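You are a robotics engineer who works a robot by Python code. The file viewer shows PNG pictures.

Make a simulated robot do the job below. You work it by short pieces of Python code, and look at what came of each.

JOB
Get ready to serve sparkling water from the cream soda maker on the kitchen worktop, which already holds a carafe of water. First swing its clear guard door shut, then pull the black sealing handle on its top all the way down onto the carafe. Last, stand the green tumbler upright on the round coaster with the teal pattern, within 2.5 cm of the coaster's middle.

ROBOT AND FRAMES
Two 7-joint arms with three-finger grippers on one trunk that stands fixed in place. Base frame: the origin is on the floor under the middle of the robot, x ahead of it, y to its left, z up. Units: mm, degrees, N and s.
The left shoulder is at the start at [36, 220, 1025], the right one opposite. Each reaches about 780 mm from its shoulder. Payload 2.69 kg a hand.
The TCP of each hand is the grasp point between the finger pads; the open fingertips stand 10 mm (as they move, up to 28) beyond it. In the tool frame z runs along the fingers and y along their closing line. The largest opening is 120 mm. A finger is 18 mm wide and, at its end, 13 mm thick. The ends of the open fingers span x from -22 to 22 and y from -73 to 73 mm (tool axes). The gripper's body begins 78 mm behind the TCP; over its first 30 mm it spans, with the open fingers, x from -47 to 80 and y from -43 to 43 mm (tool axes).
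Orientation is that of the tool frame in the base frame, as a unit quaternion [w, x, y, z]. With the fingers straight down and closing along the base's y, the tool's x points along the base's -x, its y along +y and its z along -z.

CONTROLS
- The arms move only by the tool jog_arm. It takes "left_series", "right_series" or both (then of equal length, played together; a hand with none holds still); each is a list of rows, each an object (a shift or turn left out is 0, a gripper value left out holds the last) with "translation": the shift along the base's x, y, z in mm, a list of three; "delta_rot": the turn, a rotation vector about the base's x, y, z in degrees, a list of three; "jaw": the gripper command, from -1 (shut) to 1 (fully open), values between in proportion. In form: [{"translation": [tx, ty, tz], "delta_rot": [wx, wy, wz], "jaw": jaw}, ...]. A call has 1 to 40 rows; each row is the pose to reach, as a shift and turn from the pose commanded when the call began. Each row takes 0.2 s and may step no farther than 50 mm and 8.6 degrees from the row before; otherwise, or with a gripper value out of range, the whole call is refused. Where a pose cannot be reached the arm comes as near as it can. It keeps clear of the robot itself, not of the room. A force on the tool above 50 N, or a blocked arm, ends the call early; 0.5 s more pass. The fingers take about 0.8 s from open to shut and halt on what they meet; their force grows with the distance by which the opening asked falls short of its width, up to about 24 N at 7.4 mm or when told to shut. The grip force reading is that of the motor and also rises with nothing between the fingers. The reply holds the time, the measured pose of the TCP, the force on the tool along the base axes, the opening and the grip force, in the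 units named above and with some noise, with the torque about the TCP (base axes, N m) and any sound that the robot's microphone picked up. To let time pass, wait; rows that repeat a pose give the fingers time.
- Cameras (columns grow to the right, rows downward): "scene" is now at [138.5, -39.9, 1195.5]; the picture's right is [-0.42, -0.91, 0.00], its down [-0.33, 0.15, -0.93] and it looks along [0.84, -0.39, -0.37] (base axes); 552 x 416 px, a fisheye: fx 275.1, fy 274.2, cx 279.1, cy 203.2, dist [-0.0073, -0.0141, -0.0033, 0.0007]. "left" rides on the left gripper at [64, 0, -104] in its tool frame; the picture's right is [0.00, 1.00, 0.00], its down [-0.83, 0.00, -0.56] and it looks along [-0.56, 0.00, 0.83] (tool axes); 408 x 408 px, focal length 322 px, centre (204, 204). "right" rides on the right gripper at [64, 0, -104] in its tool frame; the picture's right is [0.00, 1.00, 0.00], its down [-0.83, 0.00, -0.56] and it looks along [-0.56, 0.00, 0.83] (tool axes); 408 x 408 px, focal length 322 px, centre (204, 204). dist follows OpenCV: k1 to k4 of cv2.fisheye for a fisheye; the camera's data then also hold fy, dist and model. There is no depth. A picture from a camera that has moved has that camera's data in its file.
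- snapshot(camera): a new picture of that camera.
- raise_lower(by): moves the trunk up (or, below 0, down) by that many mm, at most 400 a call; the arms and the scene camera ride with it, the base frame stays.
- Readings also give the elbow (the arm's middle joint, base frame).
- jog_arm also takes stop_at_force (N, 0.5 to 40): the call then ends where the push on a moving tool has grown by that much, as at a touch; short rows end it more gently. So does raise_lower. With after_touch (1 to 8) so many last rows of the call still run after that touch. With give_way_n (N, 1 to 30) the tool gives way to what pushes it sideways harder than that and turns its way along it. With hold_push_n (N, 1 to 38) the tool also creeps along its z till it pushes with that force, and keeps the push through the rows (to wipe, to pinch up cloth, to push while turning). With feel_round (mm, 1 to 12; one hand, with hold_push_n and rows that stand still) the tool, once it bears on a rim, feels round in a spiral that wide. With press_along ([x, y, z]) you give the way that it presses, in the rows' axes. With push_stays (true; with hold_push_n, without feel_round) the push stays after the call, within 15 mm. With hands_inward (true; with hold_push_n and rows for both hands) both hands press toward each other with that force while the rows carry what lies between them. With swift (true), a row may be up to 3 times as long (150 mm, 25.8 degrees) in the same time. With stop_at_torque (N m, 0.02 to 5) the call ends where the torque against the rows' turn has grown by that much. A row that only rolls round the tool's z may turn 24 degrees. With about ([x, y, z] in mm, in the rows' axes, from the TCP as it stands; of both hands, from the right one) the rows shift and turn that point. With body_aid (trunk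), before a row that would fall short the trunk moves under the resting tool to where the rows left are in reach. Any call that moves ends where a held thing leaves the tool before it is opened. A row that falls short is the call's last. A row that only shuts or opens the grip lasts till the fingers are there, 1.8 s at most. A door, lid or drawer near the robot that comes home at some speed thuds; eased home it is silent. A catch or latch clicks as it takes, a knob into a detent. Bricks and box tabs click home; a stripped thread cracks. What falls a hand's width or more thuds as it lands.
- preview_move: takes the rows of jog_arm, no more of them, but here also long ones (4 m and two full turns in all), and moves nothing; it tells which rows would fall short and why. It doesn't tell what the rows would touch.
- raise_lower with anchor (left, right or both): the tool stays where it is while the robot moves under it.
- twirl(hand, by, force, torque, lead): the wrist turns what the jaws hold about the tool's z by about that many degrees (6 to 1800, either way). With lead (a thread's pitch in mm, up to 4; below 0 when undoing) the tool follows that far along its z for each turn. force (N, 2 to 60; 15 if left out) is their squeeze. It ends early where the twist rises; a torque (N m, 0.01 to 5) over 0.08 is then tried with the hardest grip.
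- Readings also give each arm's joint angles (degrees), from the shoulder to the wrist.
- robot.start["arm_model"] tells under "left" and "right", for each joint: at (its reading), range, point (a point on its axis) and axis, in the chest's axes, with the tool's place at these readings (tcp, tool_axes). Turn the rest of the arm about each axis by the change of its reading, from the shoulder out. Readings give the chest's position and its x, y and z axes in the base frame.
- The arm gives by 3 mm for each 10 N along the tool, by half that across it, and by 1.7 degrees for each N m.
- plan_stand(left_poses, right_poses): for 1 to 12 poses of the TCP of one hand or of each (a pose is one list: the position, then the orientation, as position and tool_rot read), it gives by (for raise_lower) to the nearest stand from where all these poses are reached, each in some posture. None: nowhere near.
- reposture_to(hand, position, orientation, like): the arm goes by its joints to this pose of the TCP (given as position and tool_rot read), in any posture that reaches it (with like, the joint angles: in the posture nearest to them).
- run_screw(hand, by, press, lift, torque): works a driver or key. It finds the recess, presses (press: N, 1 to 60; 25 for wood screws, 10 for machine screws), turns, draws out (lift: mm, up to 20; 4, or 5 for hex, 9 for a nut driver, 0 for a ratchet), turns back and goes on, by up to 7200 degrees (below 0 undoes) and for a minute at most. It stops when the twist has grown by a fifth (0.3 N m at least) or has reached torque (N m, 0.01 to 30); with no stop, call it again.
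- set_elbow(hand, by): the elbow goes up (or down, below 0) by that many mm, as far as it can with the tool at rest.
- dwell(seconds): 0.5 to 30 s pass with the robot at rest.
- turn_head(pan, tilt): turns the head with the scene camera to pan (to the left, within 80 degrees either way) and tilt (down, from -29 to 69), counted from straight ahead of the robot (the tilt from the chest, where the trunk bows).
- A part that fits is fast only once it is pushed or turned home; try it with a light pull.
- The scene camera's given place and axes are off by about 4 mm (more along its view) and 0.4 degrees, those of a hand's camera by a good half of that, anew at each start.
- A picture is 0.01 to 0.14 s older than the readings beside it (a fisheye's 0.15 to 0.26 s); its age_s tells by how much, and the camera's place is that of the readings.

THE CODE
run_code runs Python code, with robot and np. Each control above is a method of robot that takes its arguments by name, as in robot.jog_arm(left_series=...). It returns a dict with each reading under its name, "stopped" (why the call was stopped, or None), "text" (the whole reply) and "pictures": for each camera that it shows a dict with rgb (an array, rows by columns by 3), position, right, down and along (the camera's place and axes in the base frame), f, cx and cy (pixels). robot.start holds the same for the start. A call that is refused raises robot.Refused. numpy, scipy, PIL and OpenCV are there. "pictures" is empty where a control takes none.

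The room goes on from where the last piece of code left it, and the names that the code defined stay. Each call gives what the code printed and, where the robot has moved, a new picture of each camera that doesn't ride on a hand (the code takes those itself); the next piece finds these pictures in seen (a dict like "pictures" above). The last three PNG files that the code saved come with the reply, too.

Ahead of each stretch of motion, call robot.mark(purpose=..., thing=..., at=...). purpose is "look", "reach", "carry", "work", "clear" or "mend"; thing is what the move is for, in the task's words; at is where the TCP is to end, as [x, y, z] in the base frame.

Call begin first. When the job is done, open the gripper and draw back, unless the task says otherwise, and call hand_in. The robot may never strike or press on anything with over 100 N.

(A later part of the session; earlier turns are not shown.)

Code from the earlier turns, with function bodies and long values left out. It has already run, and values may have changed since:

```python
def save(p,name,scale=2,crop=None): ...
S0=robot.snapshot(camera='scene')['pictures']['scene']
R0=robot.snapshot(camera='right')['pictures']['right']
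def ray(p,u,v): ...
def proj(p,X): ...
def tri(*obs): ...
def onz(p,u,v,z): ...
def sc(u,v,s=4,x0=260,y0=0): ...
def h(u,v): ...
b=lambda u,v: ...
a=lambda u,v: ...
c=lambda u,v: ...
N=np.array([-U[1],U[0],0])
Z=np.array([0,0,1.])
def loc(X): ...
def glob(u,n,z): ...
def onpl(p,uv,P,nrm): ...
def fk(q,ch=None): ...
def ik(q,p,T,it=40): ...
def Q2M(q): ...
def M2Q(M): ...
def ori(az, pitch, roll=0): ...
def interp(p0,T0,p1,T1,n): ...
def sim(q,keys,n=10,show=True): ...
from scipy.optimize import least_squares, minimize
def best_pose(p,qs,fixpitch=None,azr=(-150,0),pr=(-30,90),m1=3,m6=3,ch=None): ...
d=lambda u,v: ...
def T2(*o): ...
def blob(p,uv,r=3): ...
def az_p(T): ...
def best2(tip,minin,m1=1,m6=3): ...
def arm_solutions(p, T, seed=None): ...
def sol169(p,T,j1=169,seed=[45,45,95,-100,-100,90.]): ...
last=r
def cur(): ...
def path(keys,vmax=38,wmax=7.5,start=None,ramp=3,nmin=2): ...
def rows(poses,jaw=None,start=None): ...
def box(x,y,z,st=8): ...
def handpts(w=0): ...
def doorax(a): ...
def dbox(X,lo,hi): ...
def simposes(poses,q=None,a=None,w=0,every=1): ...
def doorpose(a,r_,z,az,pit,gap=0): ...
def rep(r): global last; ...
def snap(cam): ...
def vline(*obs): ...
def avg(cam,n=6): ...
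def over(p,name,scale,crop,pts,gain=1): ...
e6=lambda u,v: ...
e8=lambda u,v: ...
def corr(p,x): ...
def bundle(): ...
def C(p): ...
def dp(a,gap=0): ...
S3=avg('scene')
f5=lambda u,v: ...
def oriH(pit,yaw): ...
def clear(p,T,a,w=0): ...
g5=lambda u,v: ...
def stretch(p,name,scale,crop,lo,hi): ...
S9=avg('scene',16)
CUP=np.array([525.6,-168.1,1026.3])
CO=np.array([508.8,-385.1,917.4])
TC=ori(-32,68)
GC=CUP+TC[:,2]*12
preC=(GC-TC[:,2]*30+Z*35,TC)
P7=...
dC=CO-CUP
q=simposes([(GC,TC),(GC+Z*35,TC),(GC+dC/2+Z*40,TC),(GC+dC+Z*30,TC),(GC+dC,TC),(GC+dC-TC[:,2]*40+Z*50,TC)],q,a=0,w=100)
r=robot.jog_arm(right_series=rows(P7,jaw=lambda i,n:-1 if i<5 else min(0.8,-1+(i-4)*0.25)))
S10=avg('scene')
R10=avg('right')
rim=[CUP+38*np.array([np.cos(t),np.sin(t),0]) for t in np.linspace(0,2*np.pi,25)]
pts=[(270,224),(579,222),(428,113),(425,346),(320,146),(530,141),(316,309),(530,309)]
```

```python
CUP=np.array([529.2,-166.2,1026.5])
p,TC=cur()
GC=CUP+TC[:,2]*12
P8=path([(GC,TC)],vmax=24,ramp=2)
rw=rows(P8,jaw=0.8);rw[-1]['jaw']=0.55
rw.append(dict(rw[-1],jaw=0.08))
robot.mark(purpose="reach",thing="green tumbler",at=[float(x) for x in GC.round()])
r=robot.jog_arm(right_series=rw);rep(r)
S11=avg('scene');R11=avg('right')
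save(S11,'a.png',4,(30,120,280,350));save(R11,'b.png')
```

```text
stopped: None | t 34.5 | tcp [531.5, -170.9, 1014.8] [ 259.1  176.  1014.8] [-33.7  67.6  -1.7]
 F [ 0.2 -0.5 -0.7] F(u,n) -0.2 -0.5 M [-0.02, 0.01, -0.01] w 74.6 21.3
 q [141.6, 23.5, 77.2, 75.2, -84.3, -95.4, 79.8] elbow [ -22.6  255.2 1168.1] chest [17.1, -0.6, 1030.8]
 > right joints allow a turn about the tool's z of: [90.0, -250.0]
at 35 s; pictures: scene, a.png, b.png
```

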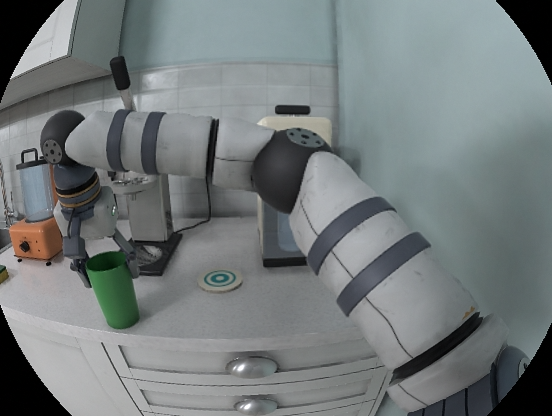

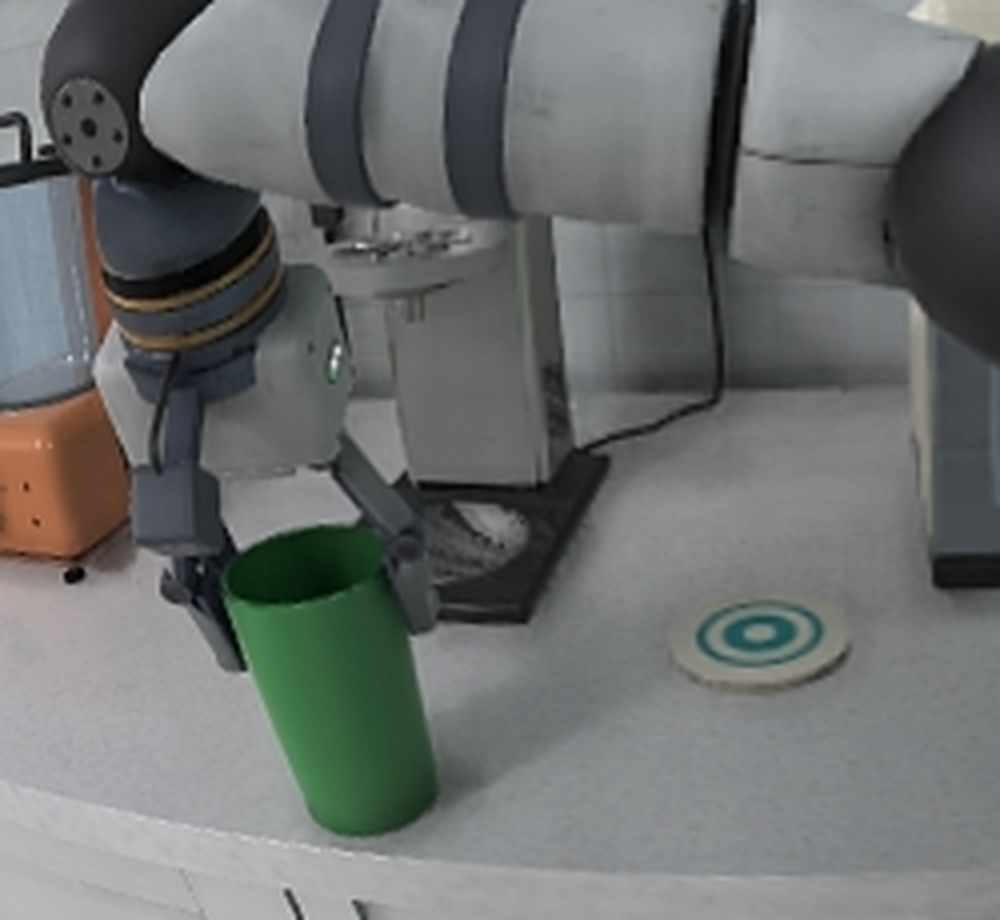

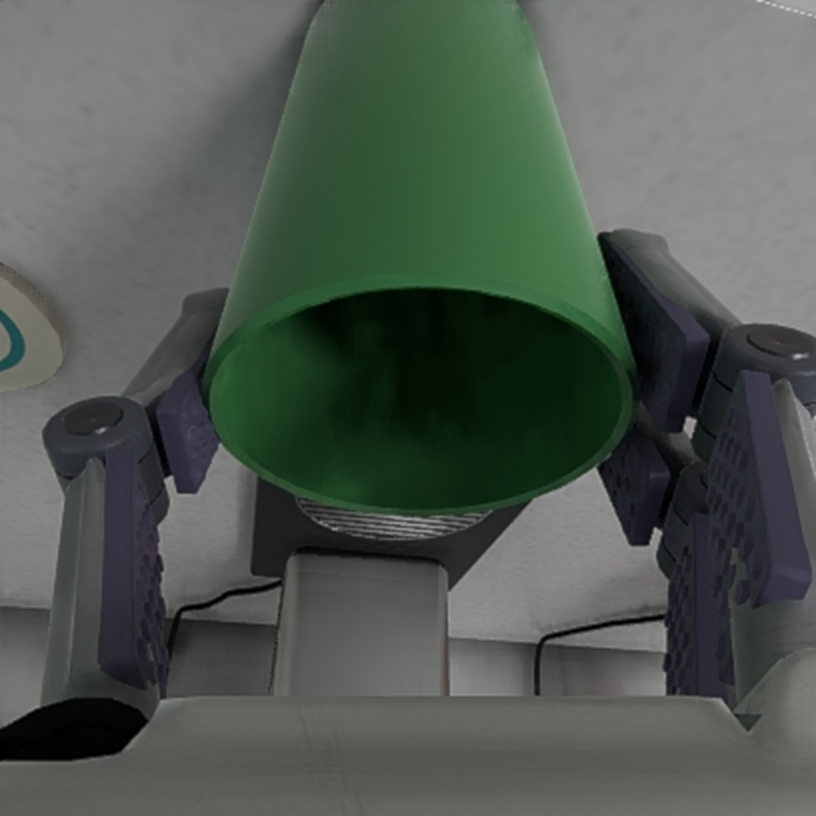

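```python
p,TC=cur()
dC=np.array([-18.5,-218,0])
fr=[(0,7),(0.01,20),(0.07,32),(0.19,39),(0.35,42),(0.52,43),(0.69,42),(0.84,39),(0.94,34),(0.99,27),(1,20)]
P9=[(p+dC*f+Z*z,TC) for f,z in fr]
simposes(P9,a=0,w=75,every=5)
robot.mark(purpose="carry",thing="green tumbler",at=[float(x) for x in (p+dC+6*Z).round()])
r=robot.jog_arm(right_series=rows(P9));rep(r)
S12=avg('scene');R12=avg('right')
save(S12,'a.png',5,(150,100,350,320));save(R12,'b.png')
```

```text
0 [ 259.  176. 1022.] [-34.  68.  -2.] [142.  23.  77.  75. -84. -96.  79.] elb [ -23.  257. 1170.] e 0.1 {'hdl': 354, 'mach': 263, 'bar': 358, 'rod': 385, 'press': 129}
5 [ 173.  102. 1058.] [-34.  68.  -2.] [147.  37.  77.  75. -85. -99.  65.] elb [ -94.  236. 1171.] e 0.0 {'hdl': 249, 'mach': 149, 'bar': 240, 'rod': 266, 'press': 64}
10 [  93.   33. 1035.] [-34.  68.  -2.] [147.  51.  74.  76. -90. -96.  53.] elb [-154.  222. 1144.] e 0.1 {'hdl': 157, 'mach': 44, 'bar': 144, 'rod': 168, 'press': 68}
stopped: None | t 37.1 | tcp [512.6, -390.1, 1033.6] [  92.1   32.7 1033.6] [-33.7  67.6  -1.7]
 F [-0.6  0.2 -0.3] F(u,n) -0.3 0.6 M [-0.02, 0.02, -0.02] w 74.6 21.2
 q [146.9, 50.4, 73.6, 76.3, -89.4, -95.9, 53.6] elbow [-153.5  224.  1145.2] chest [16.2, -0.1, 1031.9]
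 > right joints allow a turn about the tool's z of: [120.0, -220.0]
at 37 s; pictures: scene, a.png, b.png
```

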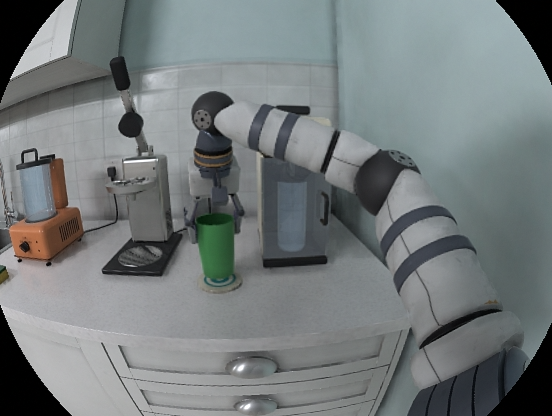

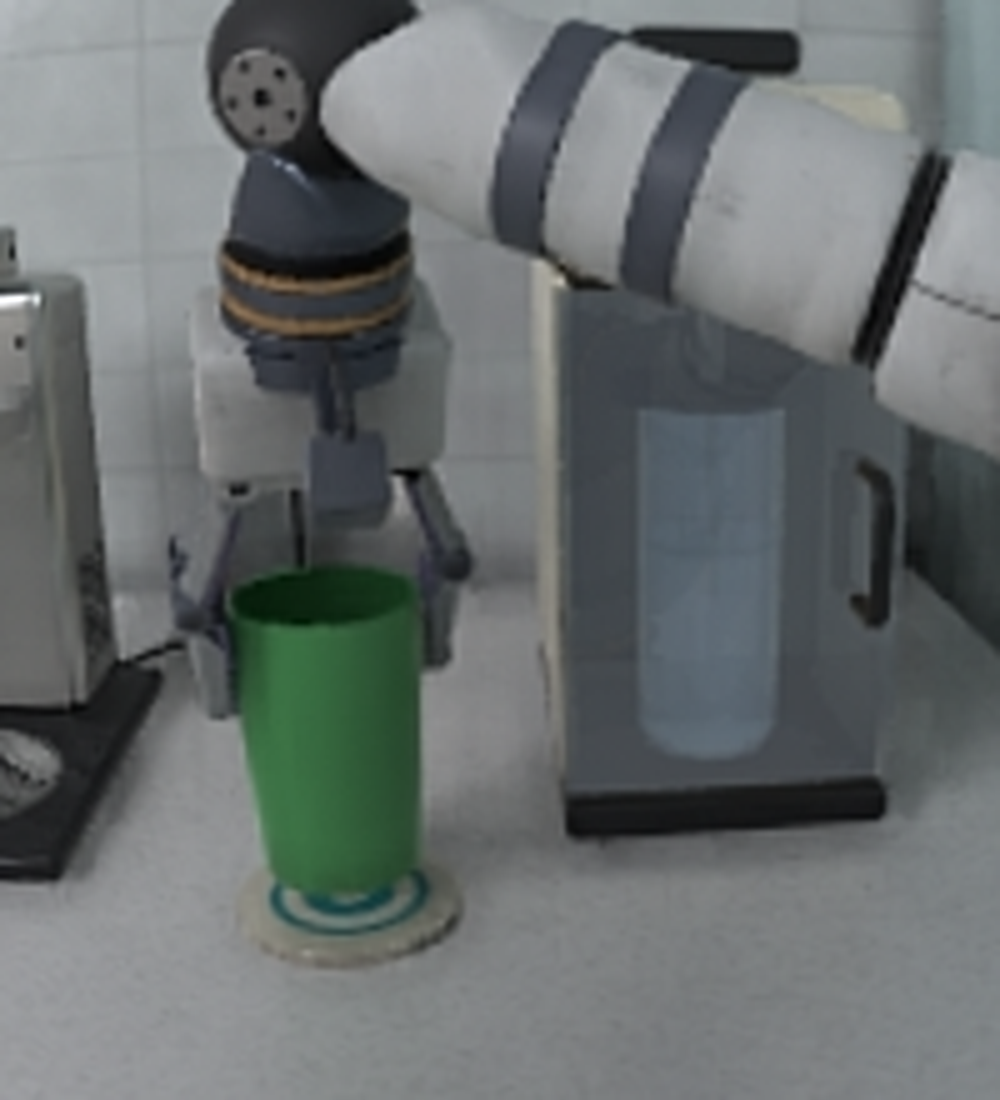

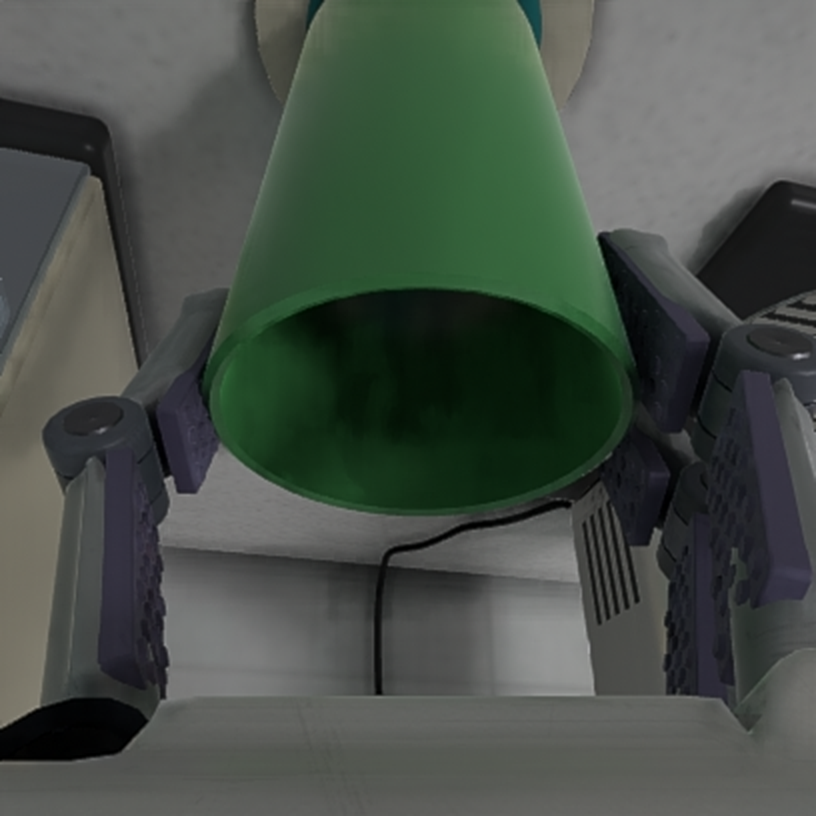

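```python
rw=[{"translation":[0,0,-float(s)]} for s in (4,7.5,10,11.5,13,14.5,16,17.5,19)]
r=robot.jog_arm(right_series=rw,stop_at_force=3);rep(r)
S13=avg('scene');R13=avg('right')
save(S13,'a.png',5,(150,100,350,320));save(R13,'b.png')
```

```text
stopped: stopped in row 8 (right hand): the force on the tool changed by as much as was asked; the commanded pose now lies on the row's line, as far along as the tool got | t 39.2 | tcp [513.3, -388.1, 1019.3] [  94.    33.6 1019.3] [-33.7  67.6  -1.7]
 F [0.1 0.1 0.2] F(u,n) 0.1 0.0 M [-0.01, 0.01, 0.02] w 74.6 21.4
 q [146.3, 51.5, 72.8, 78.4, -89.6, -94.6, 54.8] elbow [-157.8  220.9 1139.8] chest [16.2, 0.0, 1031.9]
 > right joints allow a turn about the tool's z of: [110.0, -220.0]
 > stopped in row 8 (right hand): the force on the tool changed by as much as was asked; the commanded pose now lies on the row's line, as far along as the tool got
at 39 s; pictures: scene, a.png, b.png
```

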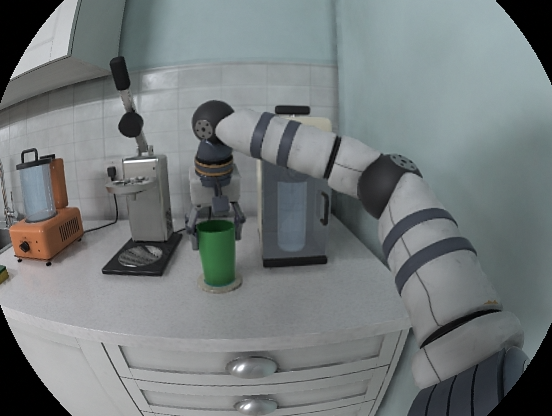

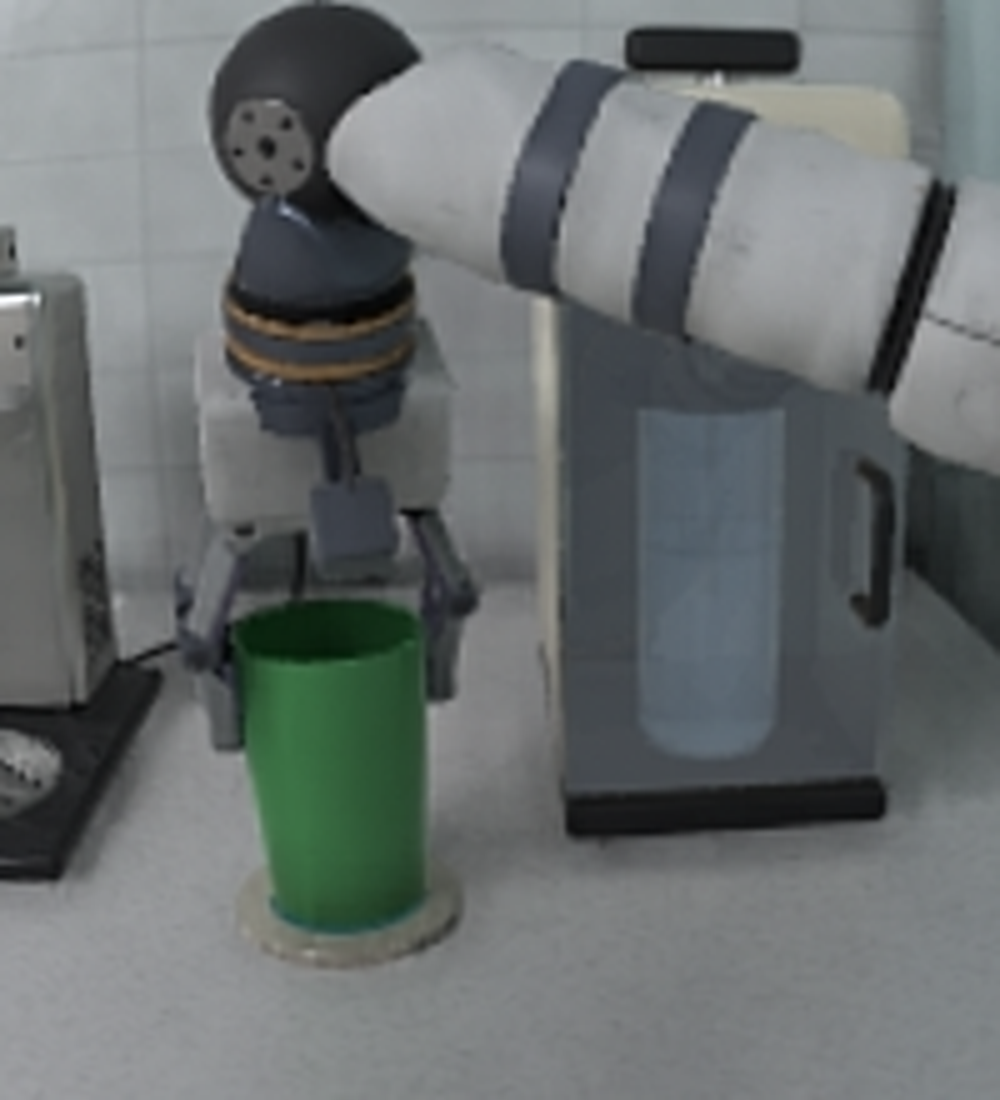

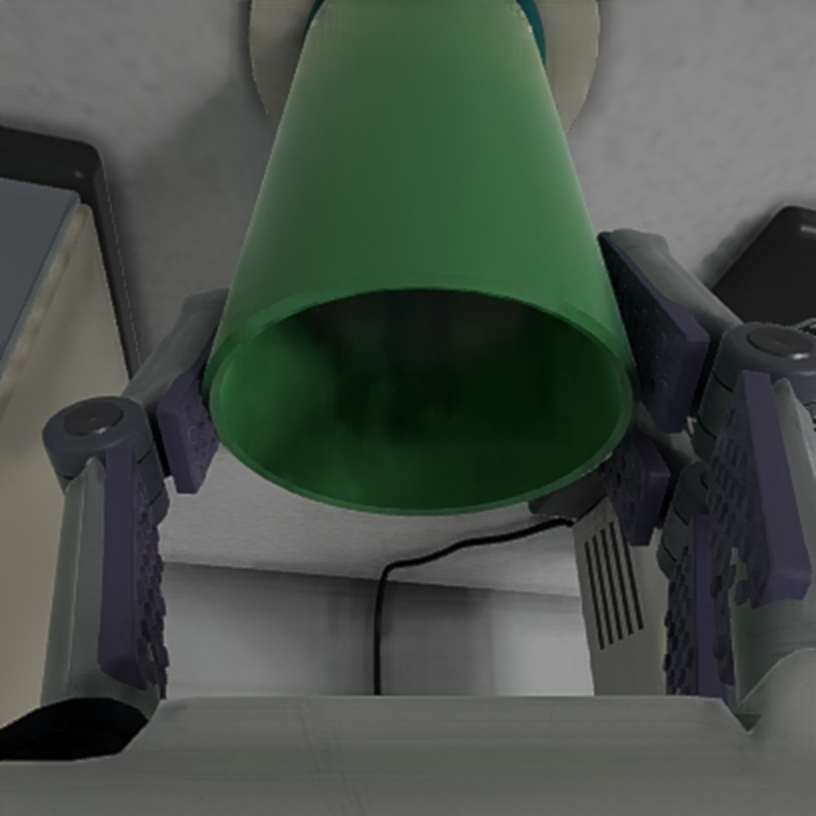

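```python
p,TC=cur()
END=(glob(125,135,1130),TC)
P10=path([(p-TC[:,2]*35+Z*20,TC),END],vmax=34)
simposes(P10,a=0,w=106,every=2)
print(robot.preview_move(right_series=rows(P10))['text'])
robot.mark(purpose="clear",thing="green tumbler",at=[float(x) for x in END[0].round()])
r=robot.jog_arm(right_series=[{"jaw":0.78}]+rows(P10,jaw=0.78));rep(r)
S14=avg('scene');R14=avg('right')
save(S14,'a.png',5,(150,90,350,310));save(R14,'b.png')
```

```text
0 [  93.   35. 1030.] [-34.  68.  -2.] [147.  51.  73.  78. -89. -96.  54.] elb [-157.  222. 1144.] e 0.0 {'hdl': 141, 'mach': 34, 'bar': 147, 'rod': 170, 'press': 56}
2 [  93.   54. 1082.] [-34.  68.  -2.] [ 152.   47.   75.   73.  -87. -102.   53.] elb [-147.  233. 1167.] e 0.0 {'hdl': 145, 'mach': 50, 'bar': 147, 'rod': 171, 'press': 64}
4 [ 113.  106. 1118.] [-34.  68.  -2.] [ 156.   42.   77.   75.  -83. -107.   60.] elb [-133.  246. 1190.] e 0.0 {'hdl': 184, 'mach': 105, 'bar': 190, 'rod': 211, 'press': 87}
6 [ 125.  135. 1130.] [-34.  68.  -2.] [ 157.   40.   78.   77.  -80. -109.   64.] elb [-125.  253. 1200.] e 0.0 {'hdl': 210, 'mach': 136, 'bar': 219, 'rod': 238, 'press': 110}
every row is in reach
stopped: None | t 41.6 | tcp [465.0, -294.7, 1132.0] [ 124.9  134.1 1132. ] [-33.9  67.5  -1.9]
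 F [0.3 0.  0.8] F(u,n) 0.2 -0.2 M [-0.02, 0.01, -0.02] w 106.9 0.0
 q [157.6, 39.1, 77.3, 76.2, -80.0, -108.5, 63.9] elbow [-122.9  252.3 1200.7] chest [15.7, -0.0, 1031.9]
 > right joints allow a turn about the tool's z of: [110.0, -230.0]
at 42 s; pictures: scene, a.png, b.png
```

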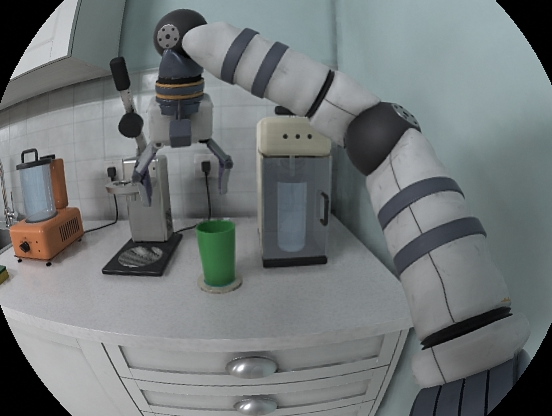

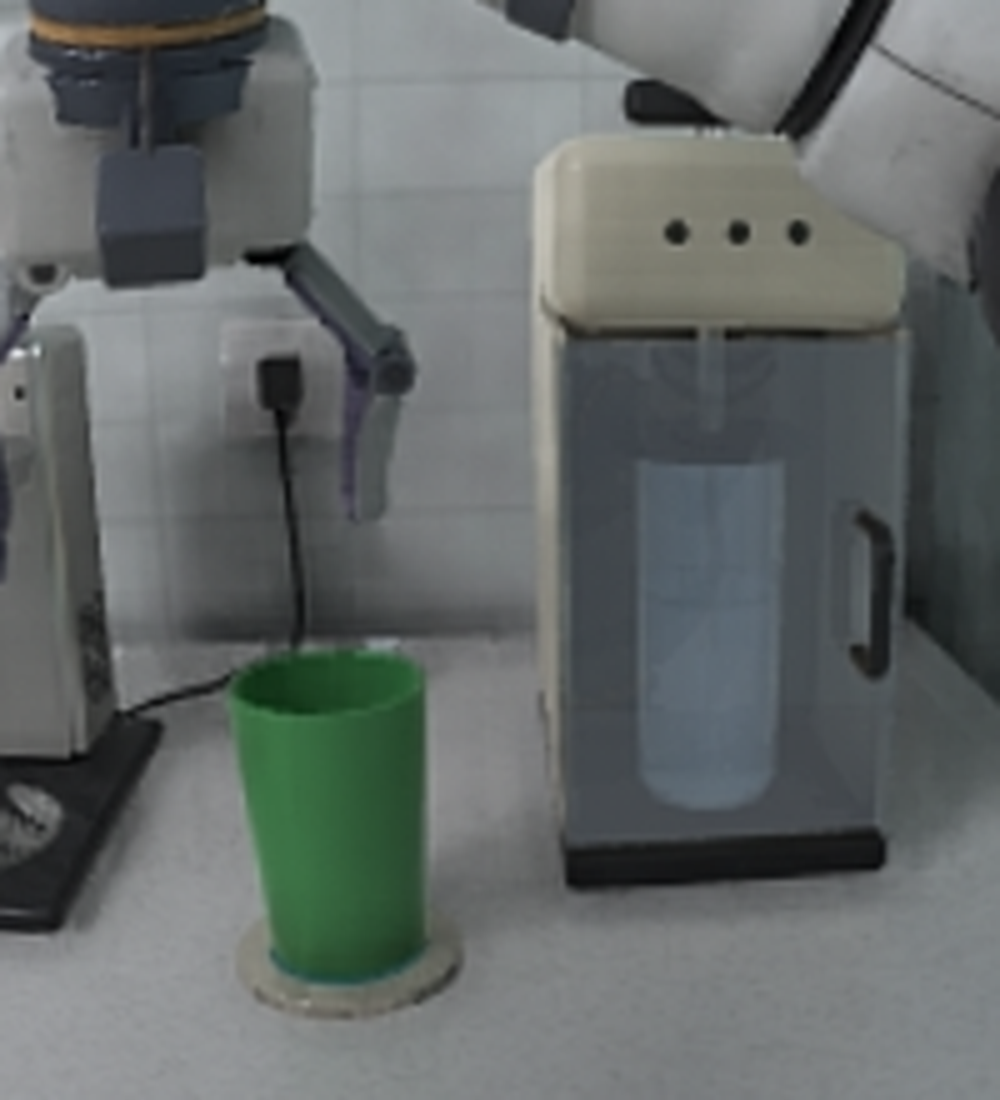

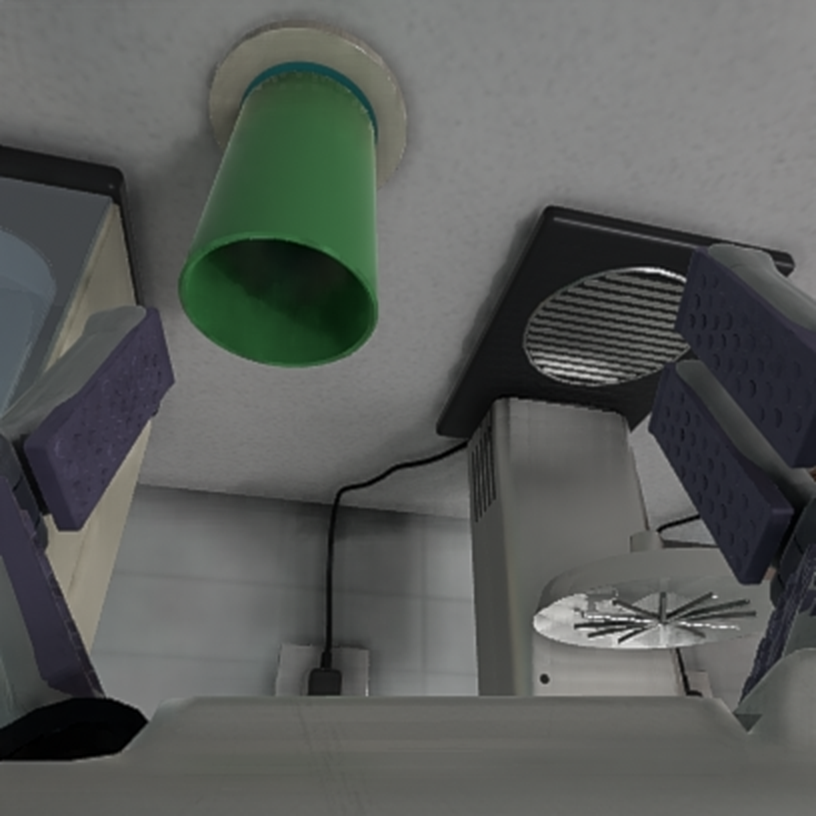

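Request:
hand_in()

```text
Handed in.
```

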